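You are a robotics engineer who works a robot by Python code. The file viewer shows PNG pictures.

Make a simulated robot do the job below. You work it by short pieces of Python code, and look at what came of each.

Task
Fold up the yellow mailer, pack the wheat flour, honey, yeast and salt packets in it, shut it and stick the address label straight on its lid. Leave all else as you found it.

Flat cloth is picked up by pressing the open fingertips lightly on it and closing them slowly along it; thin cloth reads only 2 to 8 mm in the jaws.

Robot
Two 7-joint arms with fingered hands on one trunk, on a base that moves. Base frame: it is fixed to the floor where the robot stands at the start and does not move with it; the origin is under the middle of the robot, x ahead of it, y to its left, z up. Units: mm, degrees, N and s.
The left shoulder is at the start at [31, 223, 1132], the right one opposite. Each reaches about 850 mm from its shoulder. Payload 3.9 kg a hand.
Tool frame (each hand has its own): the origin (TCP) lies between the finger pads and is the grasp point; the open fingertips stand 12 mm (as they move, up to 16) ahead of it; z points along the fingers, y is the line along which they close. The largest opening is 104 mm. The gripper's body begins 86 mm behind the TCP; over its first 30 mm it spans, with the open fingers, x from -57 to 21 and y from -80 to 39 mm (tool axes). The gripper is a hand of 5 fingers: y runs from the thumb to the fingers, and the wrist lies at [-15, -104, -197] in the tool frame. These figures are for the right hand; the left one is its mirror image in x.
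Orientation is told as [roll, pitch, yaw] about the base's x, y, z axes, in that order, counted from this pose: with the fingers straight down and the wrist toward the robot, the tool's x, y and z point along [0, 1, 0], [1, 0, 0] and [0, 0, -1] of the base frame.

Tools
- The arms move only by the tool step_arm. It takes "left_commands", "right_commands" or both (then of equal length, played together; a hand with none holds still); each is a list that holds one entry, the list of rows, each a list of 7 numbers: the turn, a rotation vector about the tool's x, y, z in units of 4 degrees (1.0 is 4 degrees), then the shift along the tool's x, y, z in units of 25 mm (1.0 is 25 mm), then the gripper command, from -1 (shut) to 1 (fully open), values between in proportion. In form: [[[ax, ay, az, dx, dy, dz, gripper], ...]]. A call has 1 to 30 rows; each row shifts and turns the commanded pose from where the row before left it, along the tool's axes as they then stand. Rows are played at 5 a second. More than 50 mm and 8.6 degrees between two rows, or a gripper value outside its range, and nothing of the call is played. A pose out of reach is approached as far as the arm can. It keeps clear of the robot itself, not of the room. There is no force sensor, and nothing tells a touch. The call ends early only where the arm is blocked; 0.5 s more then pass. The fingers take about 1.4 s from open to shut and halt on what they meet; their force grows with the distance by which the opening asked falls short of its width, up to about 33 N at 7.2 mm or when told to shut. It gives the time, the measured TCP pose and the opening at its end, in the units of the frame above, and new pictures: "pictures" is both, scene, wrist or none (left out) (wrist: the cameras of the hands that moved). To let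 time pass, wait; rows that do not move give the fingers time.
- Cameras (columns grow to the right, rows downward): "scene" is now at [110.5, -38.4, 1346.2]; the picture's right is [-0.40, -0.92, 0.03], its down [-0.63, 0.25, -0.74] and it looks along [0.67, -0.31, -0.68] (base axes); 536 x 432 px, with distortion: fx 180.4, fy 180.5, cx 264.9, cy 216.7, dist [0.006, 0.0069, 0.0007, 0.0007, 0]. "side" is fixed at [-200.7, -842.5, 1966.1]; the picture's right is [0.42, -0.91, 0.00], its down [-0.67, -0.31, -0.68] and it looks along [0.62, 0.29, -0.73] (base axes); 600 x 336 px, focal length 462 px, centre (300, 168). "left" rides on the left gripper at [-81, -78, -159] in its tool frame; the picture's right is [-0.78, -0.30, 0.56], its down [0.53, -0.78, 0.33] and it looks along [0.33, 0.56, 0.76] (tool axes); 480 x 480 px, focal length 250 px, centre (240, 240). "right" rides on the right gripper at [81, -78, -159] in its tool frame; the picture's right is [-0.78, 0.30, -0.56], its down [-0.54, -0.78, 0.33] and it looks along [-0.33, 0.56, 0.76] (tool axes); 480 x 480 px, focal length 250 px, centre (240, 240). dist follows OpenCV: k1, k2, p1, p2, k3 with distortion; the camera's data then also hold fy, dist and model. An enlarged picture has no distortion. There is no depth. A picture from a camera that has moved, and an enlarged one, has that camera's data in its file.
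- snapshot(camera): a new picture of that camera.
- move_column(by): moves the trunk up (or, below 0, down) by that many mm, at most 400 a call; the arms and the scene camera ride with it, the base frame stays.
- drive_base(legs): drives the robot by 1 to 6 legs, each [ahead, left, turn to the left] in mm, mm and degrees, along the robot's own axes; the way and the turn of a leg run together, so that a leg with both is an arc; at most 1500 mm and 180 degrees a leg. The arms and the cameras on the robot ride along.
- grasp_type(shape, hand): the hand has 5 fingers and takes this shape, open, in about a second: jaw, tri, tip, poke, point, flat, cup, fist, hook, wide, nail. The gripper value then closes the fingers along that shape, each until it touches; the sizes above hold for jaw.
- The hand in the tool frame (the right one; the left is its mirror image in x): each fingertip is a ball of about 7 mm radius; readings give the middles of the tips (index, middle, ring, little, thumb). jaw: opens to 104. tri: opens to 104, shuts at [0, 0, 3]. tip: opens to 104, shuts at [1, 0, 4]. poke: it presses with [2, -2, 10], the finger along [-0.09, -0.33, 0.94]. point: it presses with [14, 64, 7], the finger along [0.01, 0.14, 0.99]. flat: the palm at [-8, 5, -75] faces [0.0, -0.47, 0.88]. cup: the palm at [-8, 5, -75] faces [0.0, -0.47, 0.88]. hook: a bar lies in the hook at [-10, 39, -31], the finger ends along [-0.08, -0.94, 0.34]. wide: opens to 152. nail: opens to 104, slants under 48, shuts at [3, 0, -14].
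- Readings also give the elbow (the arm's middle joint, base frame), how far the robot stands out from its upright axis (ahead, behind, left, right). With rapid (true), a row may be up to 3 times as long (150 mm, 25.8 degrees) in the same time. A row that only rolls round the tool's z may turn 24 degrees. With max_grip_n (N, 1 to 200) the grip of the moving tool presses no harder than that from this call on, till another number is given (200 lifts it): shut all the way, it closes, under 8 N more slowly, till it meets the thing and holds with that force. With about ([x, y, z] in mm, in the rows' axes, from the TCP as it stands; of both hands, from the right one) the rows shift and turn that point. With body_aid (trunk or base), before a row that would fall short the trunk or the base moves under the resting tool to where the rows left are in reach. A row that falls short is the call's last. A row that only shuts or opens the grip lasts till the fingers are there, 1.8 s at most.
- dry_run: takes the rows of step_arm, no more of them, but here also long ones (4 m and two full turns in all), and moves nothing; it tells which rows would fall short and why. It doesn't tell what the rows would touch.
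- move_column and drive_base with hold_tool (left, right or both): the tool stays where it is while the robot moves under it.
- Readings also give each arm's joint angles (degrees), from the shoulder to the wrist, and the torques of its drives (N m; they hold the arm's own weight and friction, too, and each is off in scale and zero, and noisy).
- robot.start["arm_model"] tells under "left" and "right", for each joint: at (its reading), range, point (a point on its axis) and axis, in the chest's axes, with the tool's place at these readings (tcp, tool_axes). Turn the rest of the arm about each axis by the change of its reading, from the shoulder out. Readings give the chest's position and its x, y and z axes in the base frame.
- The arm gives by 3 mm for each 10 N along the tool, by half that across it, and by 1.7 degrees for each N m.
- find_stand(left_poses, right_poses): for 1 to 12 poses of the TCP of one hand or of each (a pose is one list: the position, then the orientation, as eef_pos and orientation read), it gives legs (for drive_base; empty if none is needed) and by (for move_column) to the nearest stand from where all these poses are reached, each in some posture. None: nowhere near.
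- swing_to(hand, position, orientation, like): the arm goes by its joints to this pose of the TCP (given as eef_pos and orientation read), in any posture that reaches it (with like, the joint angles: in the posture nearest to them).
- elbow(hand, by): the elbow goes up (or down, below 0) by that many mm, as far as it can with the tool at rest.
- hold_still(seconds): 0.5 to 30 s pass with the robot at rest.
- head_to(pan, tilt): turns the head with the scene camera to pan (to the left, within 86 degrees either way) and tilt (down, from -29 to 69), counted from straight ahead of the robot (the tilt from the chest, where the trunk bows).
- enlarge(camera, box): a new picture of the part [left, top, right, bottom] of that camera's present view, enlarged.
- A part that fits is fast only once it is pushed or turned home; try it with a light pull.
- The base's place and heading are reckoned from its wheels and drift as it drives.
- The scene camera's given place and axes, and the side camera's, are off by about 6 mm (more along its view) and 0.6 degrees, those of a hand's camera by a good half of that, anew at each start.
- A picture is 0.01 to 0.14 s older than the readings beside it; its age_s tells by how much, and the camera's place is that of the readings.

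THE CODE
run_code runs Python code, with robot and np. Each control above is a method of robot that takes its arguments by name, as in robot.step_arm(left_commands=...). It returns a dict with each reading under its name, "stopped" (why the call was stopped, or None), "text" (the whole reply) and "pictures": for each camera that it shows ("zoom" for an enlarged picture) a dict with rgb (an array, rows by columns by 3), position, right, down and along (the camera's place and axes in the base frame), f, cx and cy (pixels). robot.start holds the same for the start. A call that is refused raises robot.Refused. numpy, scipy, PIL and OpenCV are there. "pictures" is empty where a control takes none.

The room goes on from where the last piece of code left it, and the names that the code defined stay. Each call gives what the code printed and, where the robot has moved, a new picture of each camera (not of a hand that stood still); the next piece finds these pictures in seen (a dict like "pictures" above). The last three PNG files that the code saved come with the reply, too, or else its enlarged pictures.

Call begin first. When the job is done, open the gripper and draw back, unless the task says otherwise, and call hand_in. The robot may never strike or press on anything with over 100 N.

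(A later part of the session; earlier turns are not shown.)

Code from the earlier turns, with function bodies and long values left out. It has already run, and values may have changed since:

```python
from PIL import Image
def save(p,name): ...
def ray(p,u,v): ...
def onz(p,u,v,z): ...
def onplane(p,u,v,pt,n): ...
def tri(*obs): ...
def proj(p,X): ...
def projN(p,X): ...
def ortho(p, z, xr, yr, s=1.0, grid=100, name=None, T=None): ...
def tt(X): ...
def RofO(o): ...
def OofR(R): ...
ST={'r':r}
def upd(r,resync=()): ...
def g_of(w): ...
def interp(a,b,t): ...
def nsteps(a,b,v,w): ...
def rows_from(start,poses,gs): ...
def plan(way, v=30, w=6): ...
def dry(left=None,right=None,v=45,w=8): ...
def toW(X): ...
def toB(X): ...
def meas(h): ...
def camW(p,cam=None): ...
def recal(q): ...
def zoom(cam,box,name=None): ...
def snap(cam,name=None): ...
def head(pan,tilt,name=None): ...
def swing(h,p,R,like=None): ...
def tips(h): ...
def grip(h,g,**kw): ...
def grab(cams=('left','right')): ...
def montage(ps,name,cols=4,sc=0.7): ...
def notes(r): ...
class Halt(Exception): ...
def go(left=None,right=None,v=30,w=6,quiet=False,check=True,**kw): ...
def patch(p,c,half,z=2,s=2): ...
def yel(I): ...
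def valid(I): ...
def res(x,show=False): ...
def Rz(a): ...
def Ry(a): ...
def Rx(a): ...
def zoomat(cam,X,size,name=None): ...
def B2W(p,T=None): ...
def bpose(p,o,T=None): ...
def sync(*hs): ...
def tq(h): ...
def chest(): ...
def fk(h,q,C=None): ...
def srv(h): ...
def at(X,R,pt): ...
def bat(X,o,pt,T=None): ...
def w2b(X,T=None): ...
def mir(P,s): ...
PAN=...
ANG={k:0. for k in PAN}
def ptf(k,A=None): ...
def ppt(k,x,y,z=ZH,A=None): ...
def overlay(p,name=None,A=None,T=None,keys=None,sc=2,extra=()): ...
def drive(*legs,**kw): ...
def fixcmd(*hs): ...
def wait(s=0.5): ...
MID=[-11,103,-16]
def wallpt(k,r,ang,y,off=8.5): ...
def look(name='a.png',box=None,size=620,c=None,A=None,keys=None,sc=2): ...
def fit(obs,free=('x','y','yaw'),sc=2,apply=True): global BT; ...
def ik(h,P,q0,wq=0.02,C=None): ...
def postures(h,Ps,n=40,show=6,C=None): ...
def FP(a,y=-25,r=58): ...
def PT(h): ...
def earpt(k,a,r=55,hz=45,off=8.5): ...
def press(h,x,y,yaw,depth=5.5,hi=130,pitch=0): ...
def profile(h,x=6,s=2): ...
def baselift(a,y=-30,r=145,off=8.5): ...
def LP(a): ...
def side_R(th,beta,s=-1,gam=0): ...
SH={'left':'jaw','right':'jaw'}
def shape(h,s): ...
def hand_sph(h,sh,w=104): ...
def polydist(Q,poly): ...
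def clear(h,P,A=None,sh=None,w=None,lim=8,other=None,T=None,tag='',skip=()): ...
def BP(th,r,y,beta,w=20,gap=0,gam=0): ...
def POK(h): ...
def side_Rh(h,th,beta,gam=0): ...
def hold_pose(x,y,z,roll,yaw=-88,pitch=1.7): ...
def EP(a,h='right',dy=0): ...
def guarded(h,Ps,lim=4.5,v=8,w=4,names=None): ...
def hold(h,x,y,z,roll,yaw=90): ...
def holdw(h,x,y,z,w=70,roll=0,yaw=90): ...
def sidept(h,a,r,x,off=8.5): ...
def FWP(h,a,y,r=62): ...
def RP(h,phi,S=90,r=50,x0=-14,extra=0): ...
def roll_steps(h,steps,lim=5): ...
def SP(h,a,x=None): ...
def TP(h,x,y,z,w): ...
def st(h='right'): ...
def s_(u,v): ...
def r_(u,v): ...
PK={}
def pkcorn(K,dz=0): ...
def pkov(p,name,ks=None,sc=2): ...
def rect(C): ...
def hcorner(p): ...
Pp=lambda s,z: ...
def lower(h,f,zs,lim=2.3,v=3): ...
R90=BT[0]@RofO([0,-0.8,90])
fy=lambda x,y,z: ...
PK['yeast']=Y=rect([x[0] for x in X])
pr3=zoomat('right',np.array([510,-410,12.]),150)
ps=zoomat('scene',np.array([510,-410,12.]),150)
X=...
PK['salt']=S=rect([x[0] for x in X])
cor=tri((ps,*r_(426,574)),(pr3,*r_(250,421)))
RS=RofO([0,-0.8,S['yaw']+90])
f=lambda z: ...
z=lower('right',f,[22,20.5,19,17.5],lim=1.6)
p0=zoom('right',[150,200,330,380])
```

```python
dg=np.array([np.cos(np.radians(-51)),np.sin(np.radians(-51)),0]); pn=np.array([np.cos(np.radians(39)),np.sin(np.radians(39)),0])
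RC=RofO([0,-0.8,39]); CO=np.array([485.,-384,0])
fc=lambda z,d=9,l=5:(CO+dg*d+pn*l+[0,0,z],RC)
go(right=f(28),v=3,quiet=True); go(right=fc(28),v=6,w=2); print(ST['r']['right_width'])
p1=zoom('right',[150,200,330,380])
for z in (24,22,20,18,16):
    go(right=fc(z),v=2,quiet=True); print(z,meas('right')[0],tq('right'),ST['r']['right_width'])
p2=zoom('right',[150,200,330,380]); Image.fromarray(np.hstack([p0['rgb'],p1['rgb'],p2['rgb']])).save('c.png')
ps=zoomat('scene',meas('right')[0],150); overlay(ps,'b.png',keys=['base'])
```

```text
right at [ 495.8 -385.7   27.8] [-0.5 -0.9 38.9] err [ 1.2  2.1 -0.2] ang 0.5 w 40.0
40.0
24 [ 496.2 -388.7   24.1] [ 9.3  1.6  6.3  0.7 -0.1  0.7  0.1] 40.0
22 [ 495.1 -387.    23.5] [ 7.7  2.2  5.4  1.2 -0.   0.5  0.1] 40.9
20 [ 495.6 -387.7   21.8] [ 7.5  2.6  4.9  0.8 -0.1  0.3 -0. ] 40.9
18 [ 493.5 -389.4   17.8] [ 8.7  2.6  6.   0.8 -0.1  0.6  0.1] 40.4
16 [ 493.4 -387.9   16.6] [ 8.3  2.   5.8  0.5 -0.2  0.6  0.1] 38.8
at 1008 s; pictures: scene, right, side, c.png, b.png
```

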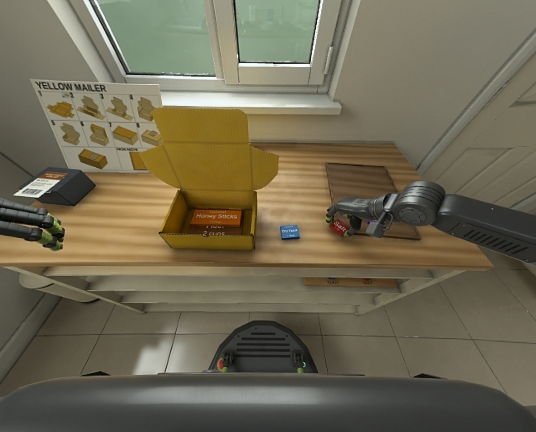

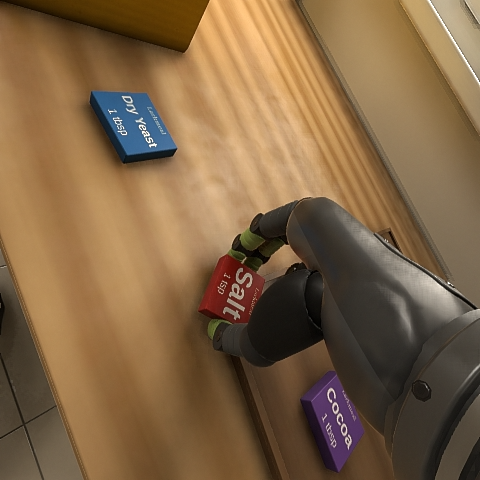

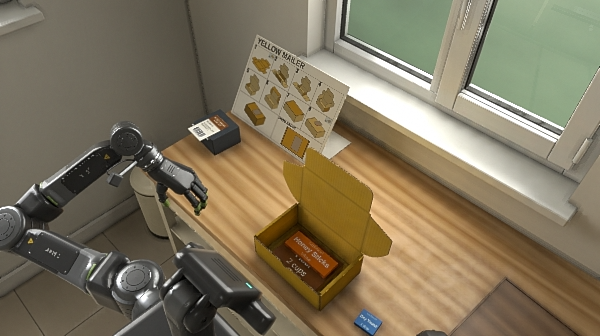

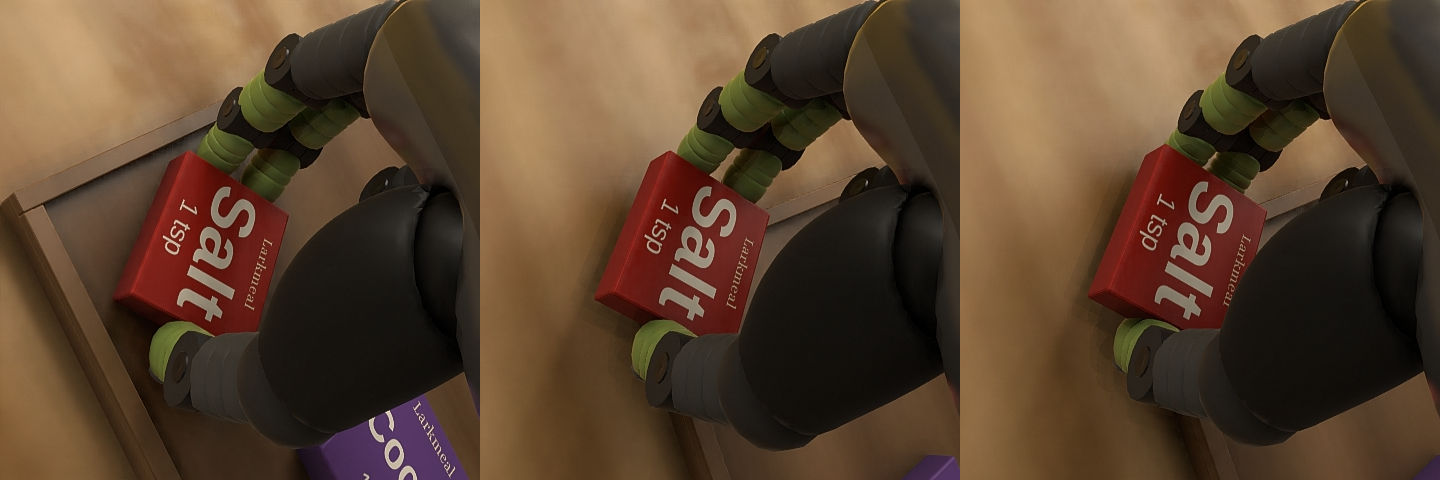

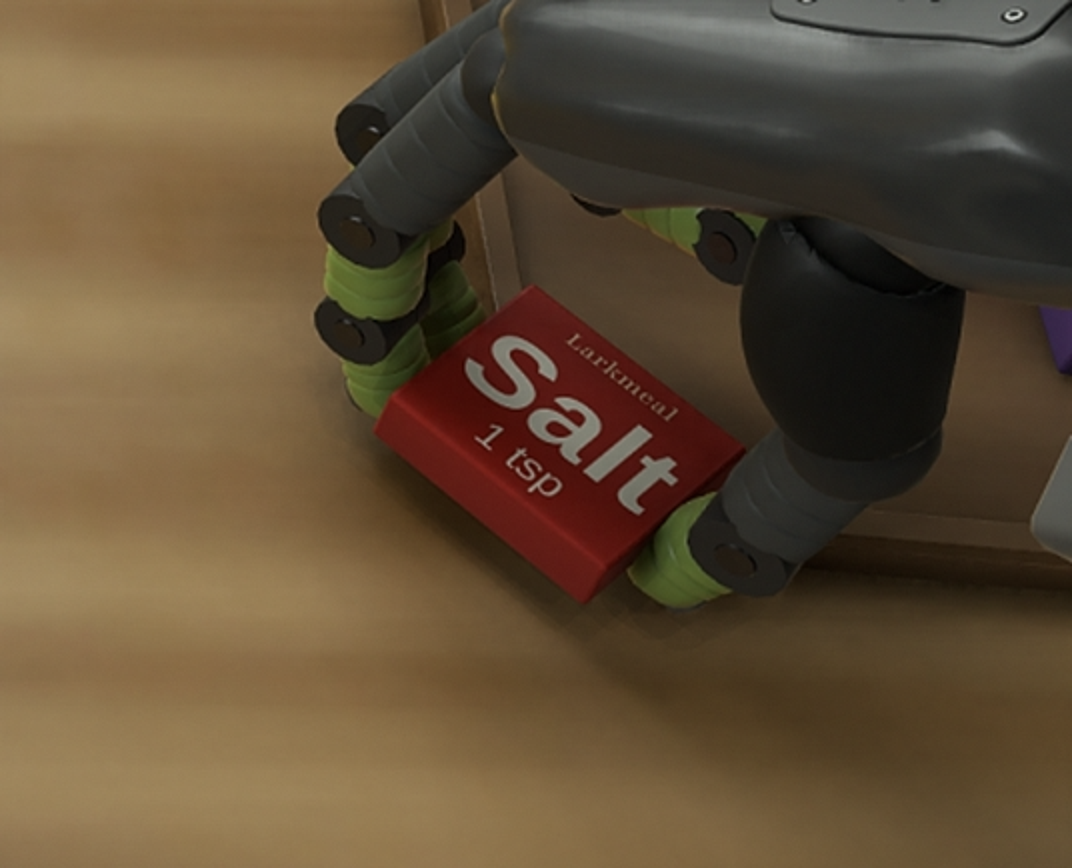

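```python
def carry(poses,v=12,w=6):
    for P in poses:
        go(right=P,v=v,w=w,quiet=True); wd=ST['r']['right_width']; print(meas('right')[0],wd)
        if wd<20: raise Halt('lost it')
grip('right',-1,max_grip_n=8); wait(0.8)
carry([fc(32)],v=4)
carry([(np.array([500,-300,36.]),R90),(np.array([490,-215,42.]),R90),(np.array([485,-210,108.]),R90),fy(-30,-40,108),fy(-35,-37,58)])
fixcmd('right')
p2=zoom('right',[150,200,330,380]); Image.fromarray(np.hstack([p1['rgb'],p2['rgb']])).save('b.png')
f=lambda z: fy(-35,-37,z)
go(right=f(44),v=5,quiet=True)
z=lower('right',f,[40,38,36.5,35],lim=1.6)
go(right=f(z+1.5),v=3,quiet=True)
overlay(snap('right'),'c.png',keys=['base','F','B'])
```

```text
right w 37.6 [[8.5, 23.5, 3.6], [-7.8, 24.2, 3.4], [-24.8, -4.2, -65.0], [-37.1, -4.2, -70.2], [0.1, -29.7, 2.7]] 
[ 495.7 -387.    32.7] 37.5
[ 502.4 -300.    35.3] 37.5
[ 488.5 -215.8   39.2] 37.4
[ 485.2 -209.6  107.8] 37.3
[471.6 -41.7 104.6] 37.3
[466.7 -37.8  54.4] 37.3
40 [ 1.7  0.7 -1.2] [15.4  0.8  7.3  0.8  0.   0.8  0.1] 37.3
38 [ 0.5 -0.9 -0.4] [15.3 -0.1  7.4  0.2  0.1  0.9  0. ] 37.3
36.5 [ 0.7 -0.9  0.6] [14.5 -0.4  6.6  0.1 -0.1  0.6 -0. ] 37.3
35 [ 0.2 -0.8  2. ] [13.4 -0.2  5.6 -0.  -0.2  0.6  0. ] 37.3
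at 1025 s; pictures: scene, right, side, b.png, c.png
```

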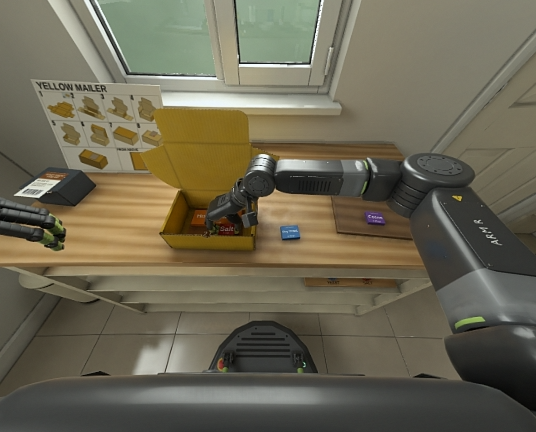

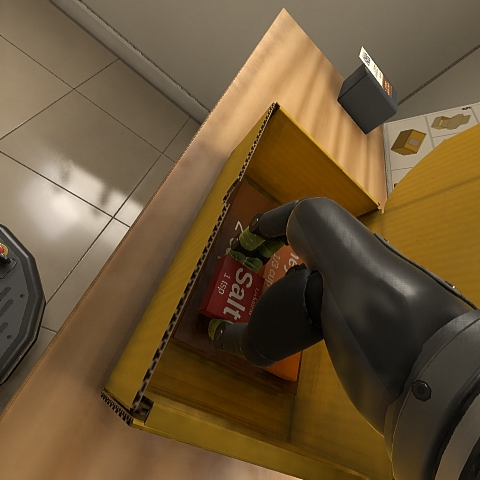

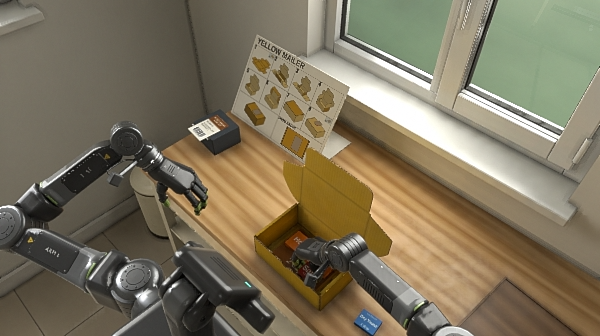

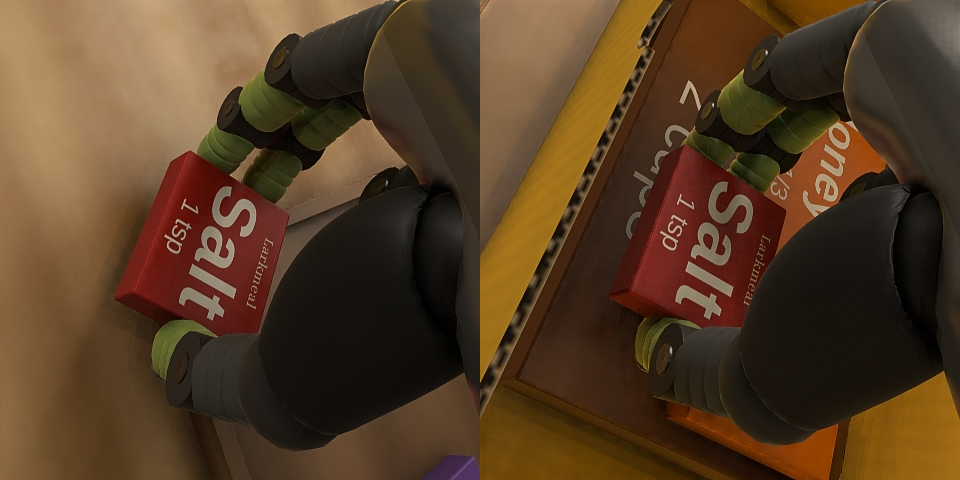

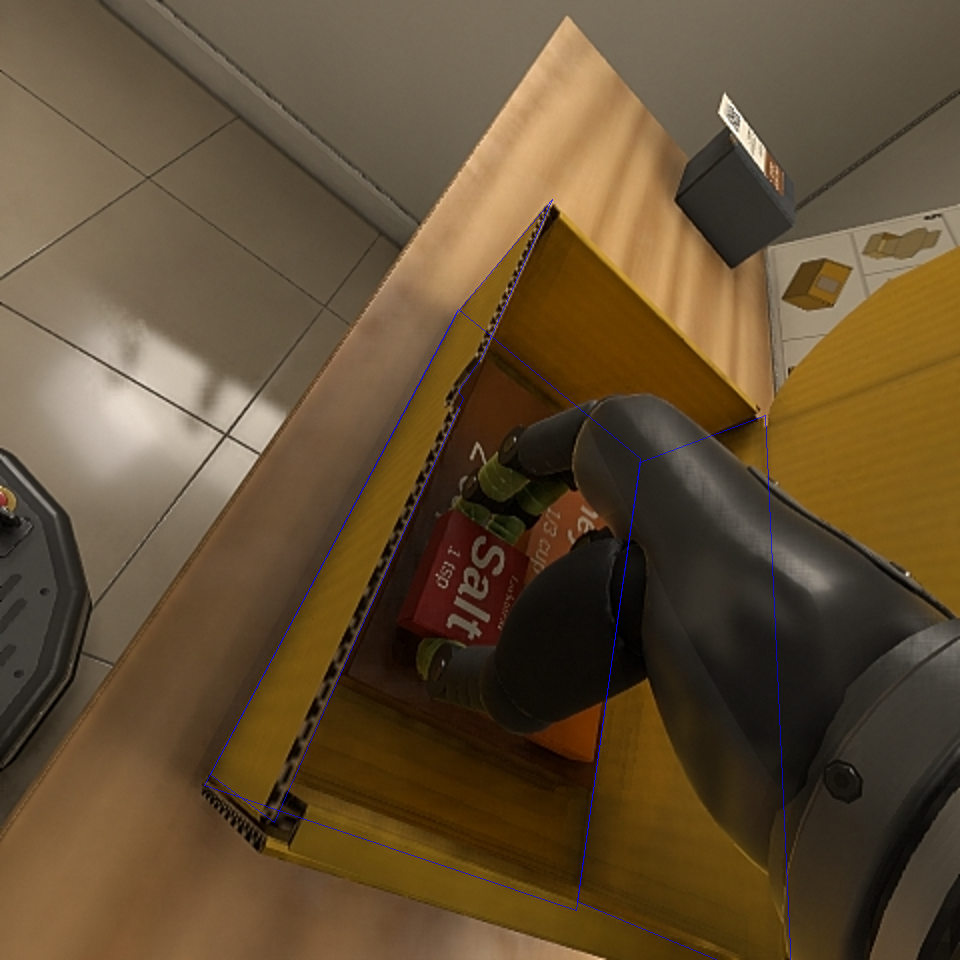

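```python
grip('right',g_of(52)); wait(0.5)
go(right=[fy(-35,-37,60),fy(-28,-40,115),(np.array([482,-225,115.]),R90,g_of(64))],v=15)
RY=RofO([0,-0.8,Y['yaw']+90]); f=lambda z:(np.array([Y['c'][0],Y['c'][1],z]),RY)
go(right=f(35),v=15); fixcmd('right'); go(right=f(20),v=5)
z=lower('right',f,[15.5,14,12.5,11],lim=1.6)
go(right=f(z+1),v=3,quiet=True)
grip('right',-1,max_grip_n=4); wait(1.5); print(ST['r']['right_width'],ST['r']['right_fingertips'],meas('right')[0])
p0=zoom('right',[150,200,330,380])
f_=np.array(ST['r']['right_fingertips']); off=(f_[:2,1].mean()+f_[4,1])/2; print(off)
carry([f(20),(np.array([470,-300,22.]),RofO([0,-0.8,60])),(np.array([470,-335,28.]),RC),fc(28,12,2-off)],v=8,w=4)
p1=zoom('right',[150,200,330,380]); Image.fromarray(np.hstack([p0['rgb'],p1['rgb']])).save('c.png')
pb=look('a.png',size=420,c=np.array([500,0,70.]),keys=['base','F','B'])
```

```text
right w 54.2 [[9.4, 32.6, 3.8], [-8.3, 32.8, 3.9], [-25.4, -8.0, -56.9], [-37.1, -7.7, -63.2], [0.4, -37.8, 3.1]] 
right at [ 482.2 -226.6  113.9] [-0.2 -0.6 89. ] err [ 0.2 -1.6 -1.1] ang 0.3 w 62.5
right at [ 481.4 -232.7   34.4] [-0.1 -0.7 95.5] err [-0.5  1.1 -0.6] ang 0.1 w 62.5
right at [ 482.9 -234.1   19.1] [-0.1 -0.6 95.4] err [ 0.9 -0.4 -0.9] ang 0.2 w 62.5
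15.5 [ 0.4  0.8 -1.6] [13.7  0.8  7.   0.8  0.4  0.6  0. ] 62.5
14 [ 0.6 -0.3 -1.7] [13.7  0.6  7.   1.   0.4  0.6  0.1] 62.5
12.5 [ 0.6 -0.2 -0.4] [13.3  1.1  7.   1.4  0.4  0.6  0. ] 62.5
11 [ 1.7 -0.5  0.5] [13.2  0.8  5.8  0.8  0.2  0.3  0.1] 62.6
right w 52.3 [[8.4, 31.8, 4.1], [-8.8, 32.4, 4.1], [-24.9, -7.1, -58.3], [-35.7, -8.4, -64.6], [0.6, -36.0, 4.3]] 
51.1 [[8.3, 31.3, 4.6], [-8.8, 32.4, 4.1], [-25.4, -4.6, -62.1], [-36.3, -7.7, -67.4], [0.6, -36.0, 4.3]] [ 483.5 -234.5   11.8]
-2.0749999999999993
[ 482.4 -234.    18.8] 51.1
[ 470.  -301.2   23.7] 51.2
[ 469.7 -335.6   29.4] 51.2
[ 495.2 -391.    28.1] 51.2
at 1047 s; pictures: scene, right, side, c.png, a.png
```

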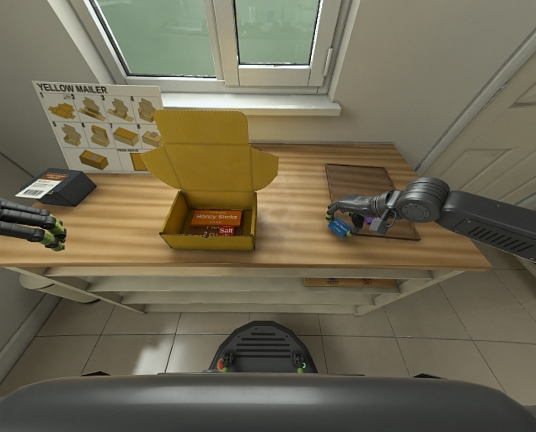

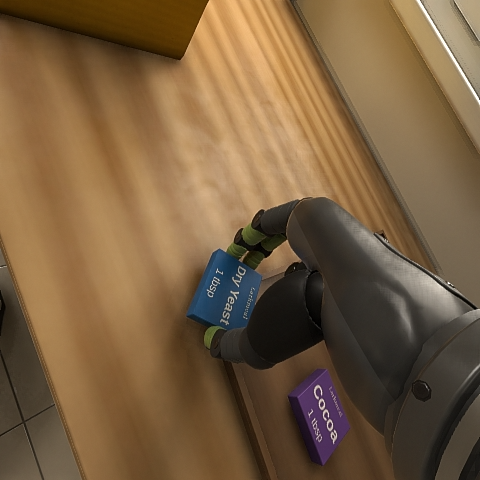

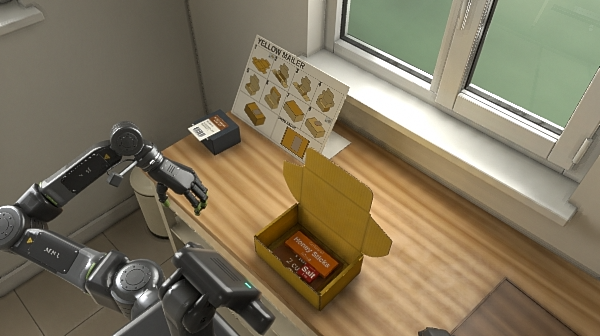

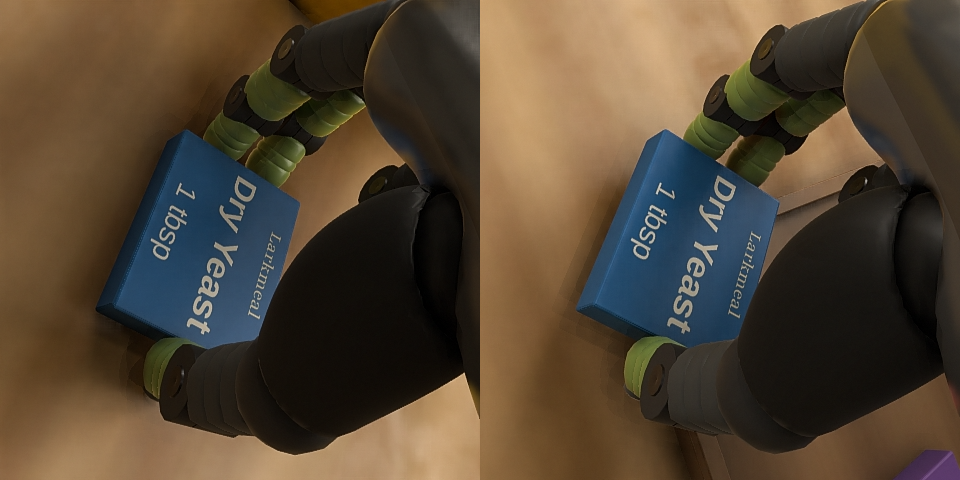

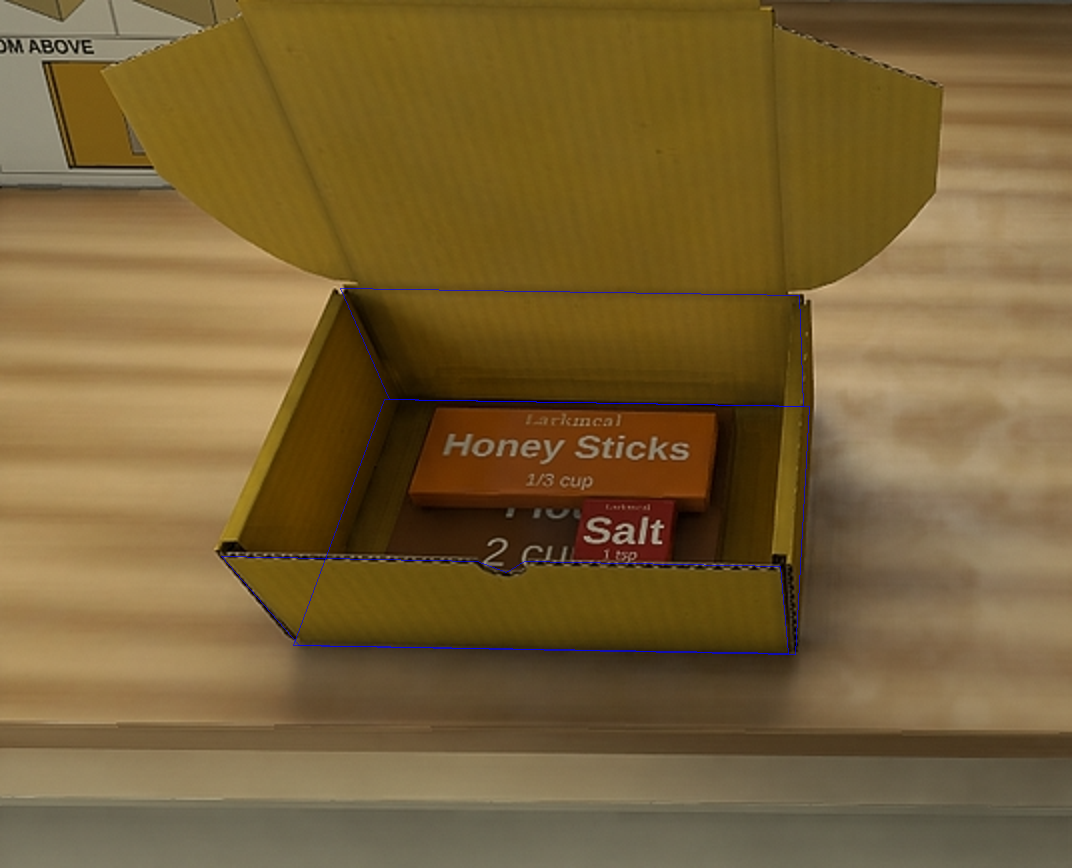

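```python
for z in (24,22,20,18,17,16):
    go(right=fc(z,12,2-off),v=2,quiet=True); print(z,meas('right')[0],tq('right'),ST['r']['right_width'])
    if meas('right')[0][2]<18.2: break
grip('right',-1,max_grip_n=8); wait(0.8)
carry([fc(32,12,2-off)],v=4)
p2=zoom('right',[150,200,330,380]); Image.fromarray(np.hstack([p1['rgb'],p2['rgb']])).save('b.png')
carry([(np.array([500,-300,36.]),R90),(np.array([490,-220,42.]),R90),(np.array([485,-215,110.]),R90),fy(-30,-40,110),fy(-34,38,100),fy(-36,40,58)])
fixcmd('right')
f=lambda z: fy(-36,40,z)
go(right=f(44),v=5,quiet=True)
z=lower('right',f,[40,38,36.5,35],lim=1.6)
go(right=f(z+1.5),v=3,quiet=True)
overlay(snap('right'),'c.png',keys=['base','F','B'])
```

```text
24 [ 495.9 -389.5   25.5] [ 9.1  2.7  6.5  1.  -0.1  0.7 -0. ] 51.2
22 [ 496.8 -390.6   24.2] [ 8.1  1.3  5.7  0.5 -0.2  0.7  0.1] 51.1
20 [ 496.8 -390.    21.1] [ 8.   2.6  5.4  0.9 -0.1  0.4  0. ] 51.6
18 [ 496.9 -389.7   20.4] [ 7.6  2.5  5.   1.4 -0.1  0.5  0.1] 51.6
17 [ 496.6 -391.    17.9] [ 7.9  1.9  5.3  0.4 -0.2  0.5 -0. ] 51.6
right w 50.4 [[8.3, 31.3, 4.6], [-9.0, 30.3, 4.8], [-25.4, -5.4, -64.0], [-36.5, -5.8, -70.0], [-0.6, -35.4, 2.9]] 
[ 496.5 -391.7   33.3] 49.7
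[ 499.6 -298.5   35.2] 50.3
[ 489.6 -218.3   41.1] 50.3
[ 484.4 -213.2  110.1] 50.3
[470.1 -40.4 106.6] 50.3
[467.2  36.3  97.4] 50.2
[466.7  37.7  54.9] 50.2
40 [-0.7  0.1 -0.5] [15.7  0.7  7.1  0.3 -0.1  0.8  0. ] 50.2
38 [-0.7 -0.4 -0.3] [15.7  0.   7.4  0.1  0.   0.8  0. ] 50.0
36.5 [-0.7 -0.4  0.8] [15.5 -0.1  6.9 -0.1  0.1  0.6  0. ] 50.4
35 [0.2 1.  2.7] [14.8 -0.5  6.3  0.   0.1  0.7 -0. ] 50.7
at 1069 s; pictures: scene, right, side, b.png, c.png
```

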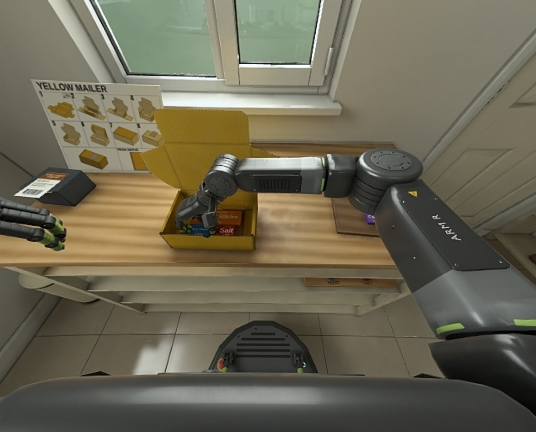

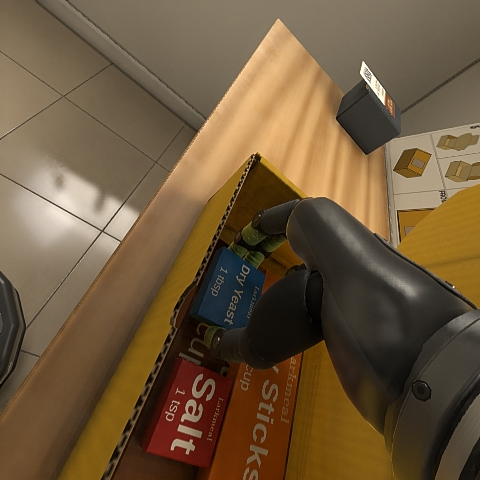

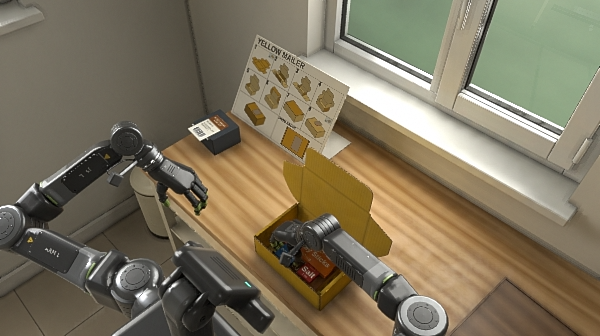

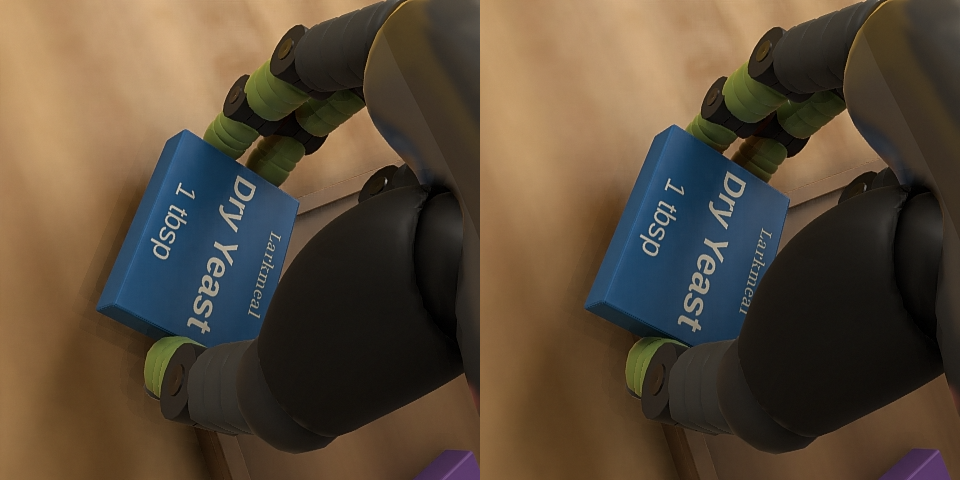

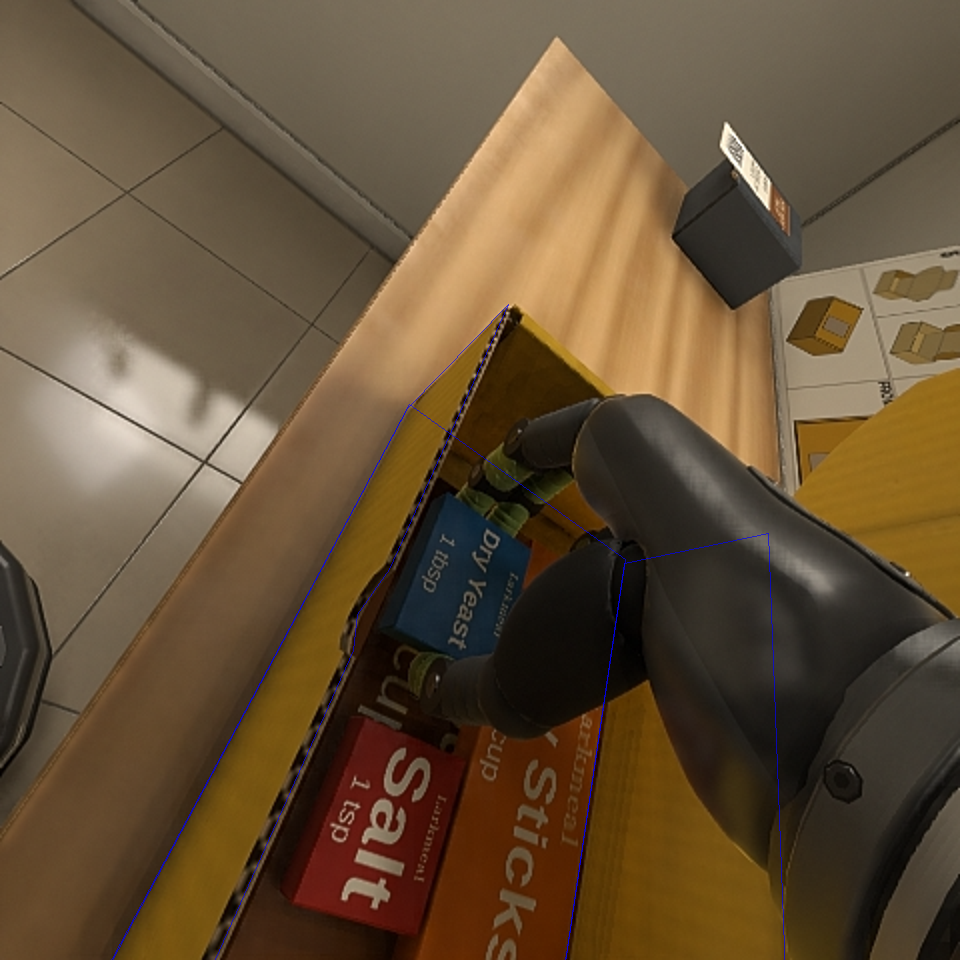

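```python
grip('right',g_of(62)); wait(0.5)
go(right=[fy(-36,40,60),fy(-30,30,120)],v=12,max_grip_n=200)
go(right=(np.array([470,-120,170.]),R90),v=25); 
overlay(snap('right'),'c.png',keys=['base','F','B'])
go(right=(np.array([420,-400,190.]),RofO([0,0,60])),v=30)
drive([-60,150,0])
pb=look('a.png',size=520,c=np.array([520,0,110.]))
print({k:v[:3] for k,v in PAN.items()})
```

```text
right w 66.1 [[9.1, 38.1, 4.4], [-9.3, 38.6, 4.0], [-25.6, -7.7, -55.8], [-36.2, -9.3, -62.0], [-0.3, -41.9, 3.8]] 
right at [473.2  29.3 119.4] [-0.4 -0.5 89.1] err [ 0.4  1.2 -0.6] ang 0.5 w 62.3
right at [ 470.  -118.2  170.7] [-0.4 -0.5 89.2] err [0.  1.8 0.7] ang 0.5 w 62.3
right at [ 420.6 -400.5  191.9] [-0.4  0.1 60.3] err [ 0.6 -0.5  1.9] ang 0.5 w 62.3
base [ 6.8 -1.4] -0.1999999999999993 None []
{'base': (None, None, None), 'F': ('base', (-79, 0), (0, 1, 0)), 'B': ('base', (79, 0), (0, -1, 0)), 'lid': ('B', (161.5, 0), (0, -1, 0)), 'tuck': ('lid', (316, 0), (0, -1, 0)), 'FL': ('F', (0, 120), (1, 0, 0)), 'BL': ('B', (0, 120), (1, 0, 0)), 'SL': ('base', (0, 123.5), (1, 0, 0)), 'PL': ('SL', (0, 206), (1, 0, 0)), 'IL': ('PL', (0, 213.5), (1, 0, 0)), 'DL': ('lid', (0, 112), (1, 0, 0)), 'FR': ('F', (0, -120), (-1, 0, 0)), 'BR': ('B', (0, -120), (-1, 0, 0)), 'SR': ('base', (0, -123.5), (-1, 0, 0)), 'PR': ('SR', (0, -206), (-1, 0, 0)), 'IR': ('PR', (0, -213.5), (-1, 0, 0)), 'DR': ('lid', (0, -112), (-1, 0, 0))}
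at 1081 s; pictures: scene, right, left, side, c.png, a.png
```

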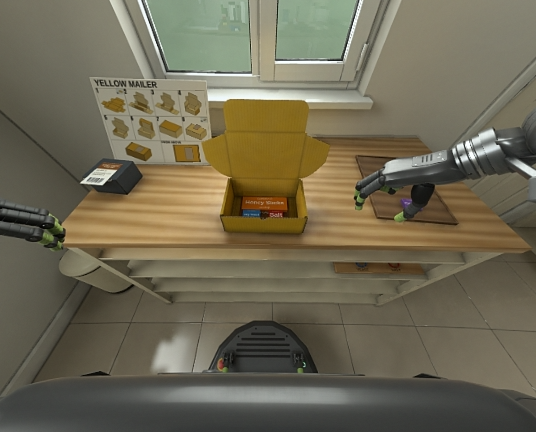

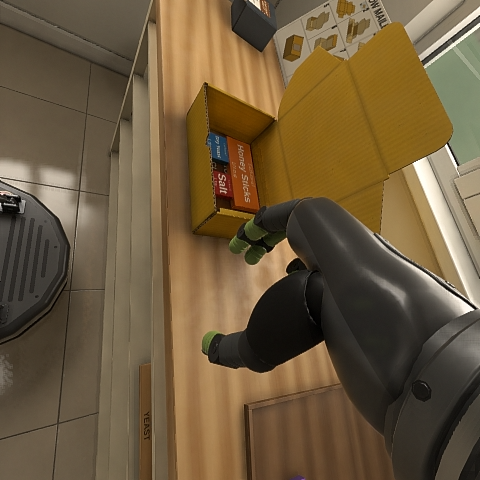

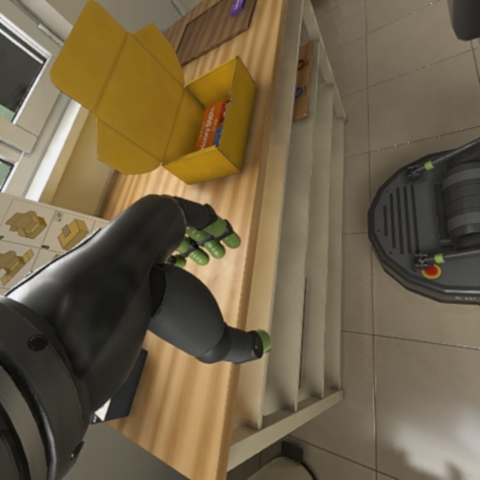

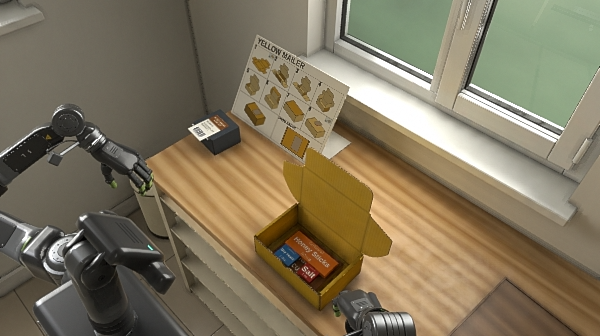

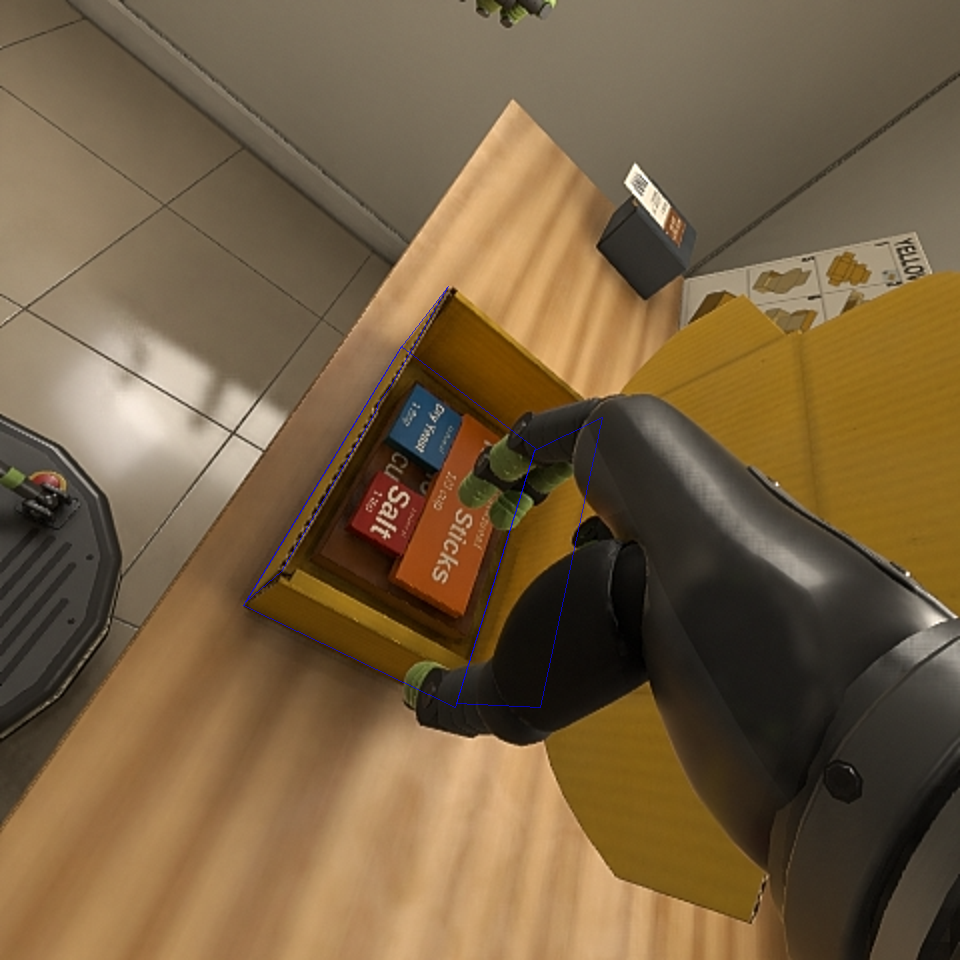

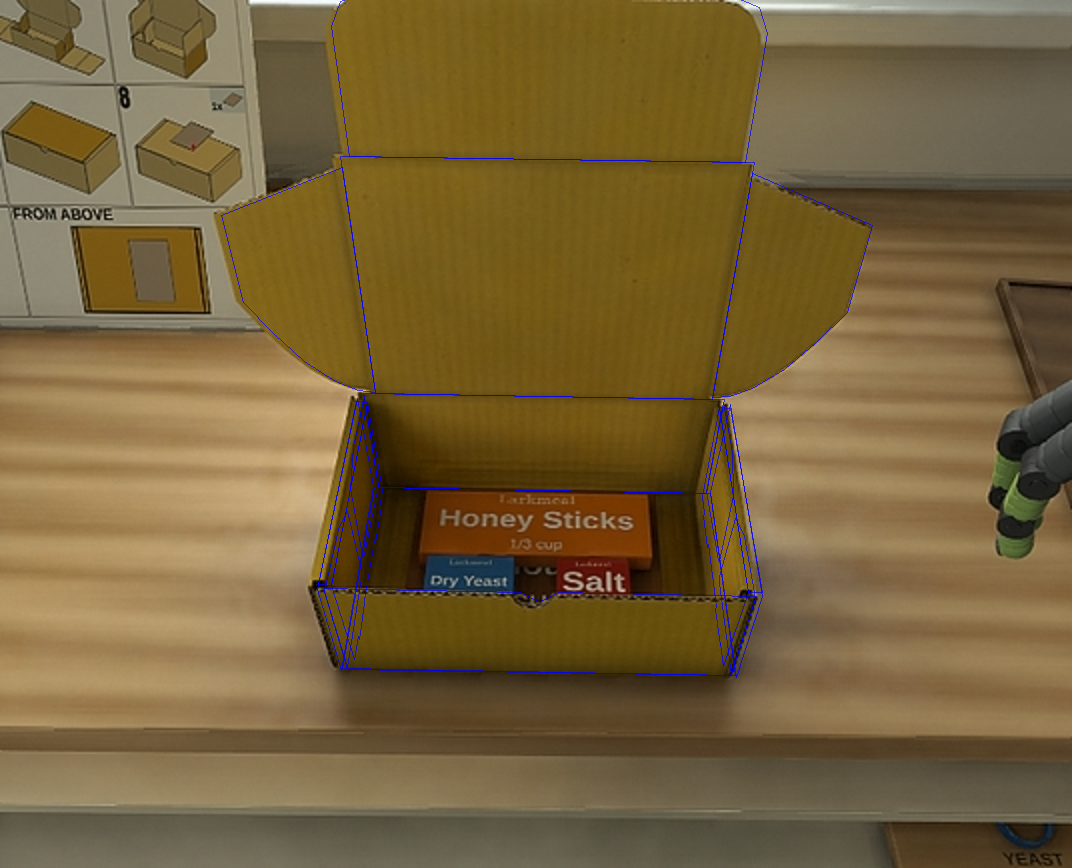

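```python
fit([(pb,'lid',(316,112),(336,154)),(pb,'lid',(316,-112),(753,163)),(pb,'lid',(161.5,112),(371,392)),(pb,'lid',(161.5,-112),(714,398)),(pb,'base',(-79,123.5,0),(333,667)),(pb,'base',(-79,-123.5,0),(733,674)),(pb,'DL',(282,185),(215,213)),(pb,'DR',(282,-185),(871,227))],free=('x','y','yaw','B'))
print(MID, ppt('lid',161.5,0),ppt('lid',316,0),ppt('lid',161.5+115,0,3))
AB={**ANG,'lid':6}
# backstop: left flat hand, middle tip on inner face of lid
def BS(dx=0,s=115,y=0,el=8,yaw=-20,h='left'):
    X=ppt('lid',161.5+s,y,3+7,AB)+[dx,0,0]
    m=np.array(MID,float); 
    if h=='left': m[0]*=-1
    return bat(X,[0,-(41+el),yaw],m)+(1.0,)
def TK(tau,d=62,y=0,lid=6):
    A={**ANG,'lid':lid,'tuck':tau}
    X=ppt('tuck',316+d,y,-6.5,A); pitch=np.interp(tau,[0,40,80,105],[-25,-15,0,5])
    return bat(X,[0,pitch,0],[-2.5,47.5,3.7])+(g_of(80),),A
for tau in (0,30,60,90,105):
    P,A=TK(tau); print(tau,w2b(P[0])); clear('right',P,A,sh='jaw',tag='R')
    clear('left',BS(),A,sh='flat',tag='L')
SH_=dict(SH); SH['left']='flat'
for tau in (60,90,105): clear('right',TK(tau)[0],TK(tau)[1],sh='jaw',other=BS(),lim=30,tag='RL',skip=PAN)
SH.update(SH_)
QL=postures('left',[BS(-60),BS()],show=3); QR=postures('right',[TK(t)[0] for t in (0,30,60,90,105)],show=3)
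print(ST['r']['left_joint angles'],ST['r']['right_joint angles'])
```

```text
{'x': 504.4, 'y': 0.3, 'yaw': -1.3, 'B': 86.2} res [1.  1.  1.3 3.4 3.1 2.  2.1 0.9]
[-11, 103, -16] [84.5  0.  83.8] [ 94.9   0.  238. ] [ 90.7   0.  198.7]
0 [ 39.7   2.5 283.7]
R {'littip/tuck': -6.7, 'idx/tuck': -5.8, 'ring/tuck': -5.8, 'ringtip/tuck': -1.5, 'idxtip/tuck': -0.8, 'midtip/tuck': -0.3, 'mid/tuck': -0.2, 'lit/tuck': 7.8}
L {'midtip/lid': 0.7, 'ringtip/lid': 1.7}
30 [  6.1   2.5 284.2]
R {'idxtip/tuck': -0.7, 'midtip/tuck': -0.2, 'ringtip/tuck': 0.9, 'littip/tuck': 2.9, 'idx/tuck': 3.0, 'ring/tuck': 5.1, 'mid/tuck': 5.4}
L {'midtip/lid': 0.7, 'ringtip/lid': 1.7}
60 [-20.    2.5 271.7]
R {'idxtip/tuck': -0.5, 'midtip/tuck': -0.2, 'ringtip/tuck': 2.8}
L {'midtip/lid': 0.7, 'ringtip/lid': 1.7}
90 [-30.9   2.5 249.2]
R {'idxtip/tuck': -0.3, 'midtip/tuck': -0.3, 'ringtip/tuck': 3.2, 'mid/tuck': 7.0}
L {'midtip/lid': 0.7, 'ringtip/lid': 1.7}
105 [-29.9   2.5 235.4]
R {'midtip/tuck': -0.4, 'idxtip/tuck': -0.2, 'ringtip/tuck': 2.7, 'mid/tuck': 5.0}
L {'midtip/lid': 0.7, 'ringtip/lid': 1.7}
RL {}
RL {}
RL {'idxtip/other': 16.3, 'midtip/other': 17.2, 'mid/other': 24.6, 'ringtip/other': 26.4, 'idx/other': 27.4}
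mg 10 [ 101.   26. -127.  134.  -16.  -87.  118.] [ 103.   27. -126.  123.  -15.  -76.  121.] elbow [338. 357. 309.]
mg 10 [ 51.  35. -75. 134. -24. -70.  73.] [ 55.  34. -73. 123. -19. -62.  75.] elbow [246. 399.  97.]
mg 10 [ 42.  32. -66. 134. -24. -67.  64.] [ 47.  31. -63. 123. -19. -59.  66.] elbow [219. 386.  61.]
mg 25 [ 121.   19.  -95.  106. -127.   85.  -89.] [117.  19. -89. 100. -98.  90. -98.] elbow [ 318. -308.  426.]
mg 21 [117.  19. -91. 106.  51. -88.  88.] [113.  18. -84. 100.  78. -94.  81.] elbow [ 326. -309.  408.]
mg 6 [ 160.   -2. -141.  106. -103.   41.  -68.] [ 152.    5. -132.  100.  -64.   51. -104.] elbow [ 184. -193.  576.]
[94.2, 113.1, -66.5, 120.9, -49.6, 84.7, 134.0] [103.8, 80.5, -78.1, 125.3, 112.4, -70.4, -13.8]
at 1081 s; pictures: none, as the robot has not moved
```

```python
drive([-50,0,0])
shape('left','flat'); shape('right','jaw')
def TK(tau,d=62,y=0,lid=6):
    A={**ANG,'lid':lid,'tuck':tau}
    X=ppt('tuck',316+d,y,-6.5,A); pitch=np.interp(tau,[0,40,80,105],[-10,-8,0,5])
    return bat(X,[0,pitch,0],[-2.5,47.5,3.7])+(g_of(80),),A
PL0=BS(-110); PR0=TK(0,lid=0)[0]; PR0=(PR0[0]+[14,0,50],PR0[1],PR0[2])
QL=postures('left',[PL0,BS()],show=3); QR=postures('right',[PR0]+[TK(t)[0] for t in (0,30,60,90,105)],show=4)
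dry(left=[PL0,BS()])
PRa=(np.array([400,-150,350.]),PR0[1],PR0[2])
dry(right=[PRa,PR0]+[TK(t)[0] for t in (0,30,60,90,105)])
pb=look('a.png',size=520,c=np.array([520,0,130.]))
```

```text
base [-43.6   2.9] 0.1999999999999993 None []
left flat [[-10.4, 96.4, -25.0], [10.6, 106.1, -20.5], [31.4, 96.8, -24.5], [55.2, 76.6, -35.1], [-40.0, 56.2, -47.2]]
right jaw [[6.4, 58.5, 2.8], [-10.7, 59.1, 4.1], [-26.6, 59.4, 0.3], [-43.2, 56.4, -18.9], [0.6, -59.8, 2.0]]
mg 10 [ 100.   27. -125.  134.  -16.  -87.  117.] [ 103.   27. -124.  113.  -15.  -66.  121.] elbow [286. 362. 302.]
mg 10 [ 51.  35. -75. 134. -23. -70.  73.] [ 59.  32. -71. 113. -16. -54.  75.] elbow [195. 399.  94.]
mg 10 [ 42.  32. -65. 134. -23. -67.  64.] [ 51.  29. -62. 113. -15. -52.  66.] elbow [170. 386.  59.]
mg 32 [ 126.    9.  -97.   65. -100.   76. -121.] [ 122.   16.  -98.   89.  -94.   81. -106.] elbow [ 265. -248.  452.]
mg 28 [ 136.    6. -116.   65.  -83.   65. -120.] [ 136.   12. -118.   89.  -79.   66. -107.] elbow [ 235. -232.  494.]
mg 25 [ 137.    5. -119.   65.  -81.   63. -121.] [ 138.   10. -120.   89.  -76.   63. -107.] elbow [ 231. -228.  500.]
mg 18 [115.   8. -78.  65.  63. -87.  55.] [107.  15. -78.  88.  71. -97.  71.] elbow [ 289. -245.  403.]
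left hand would fall short: row 1, 2 (row 1: joint 4, 7 at its end (1 is at the shoulder); short by 277.0 mm and 37.0 degrees; another posture of the arm reaches the last pose; with body_aid the robot looks for a place from which the rows are in reach)
left fingertips at the last pose, as now bent (base frame): [[481.0, -629.0, 1048.0], [503.0, -619.0, 1052.0], [510.0, -597.0, 1049.0], [508.0, -565.0, 1040.0], [429.0, -624.0, 1033.0]]
every row is in reach
right fingertips at the last pose, as now bent (base frame): [[466.0, -595.0, 1077.0], [461.0, -611.0, 1076.0], [457.0, -627.0, 1080.0], [449.0, -641.0, 1099.0], [354.0, -559.0, 1088.0]]
at 1085 s; pictures: scene, right, left, side, a.png
```

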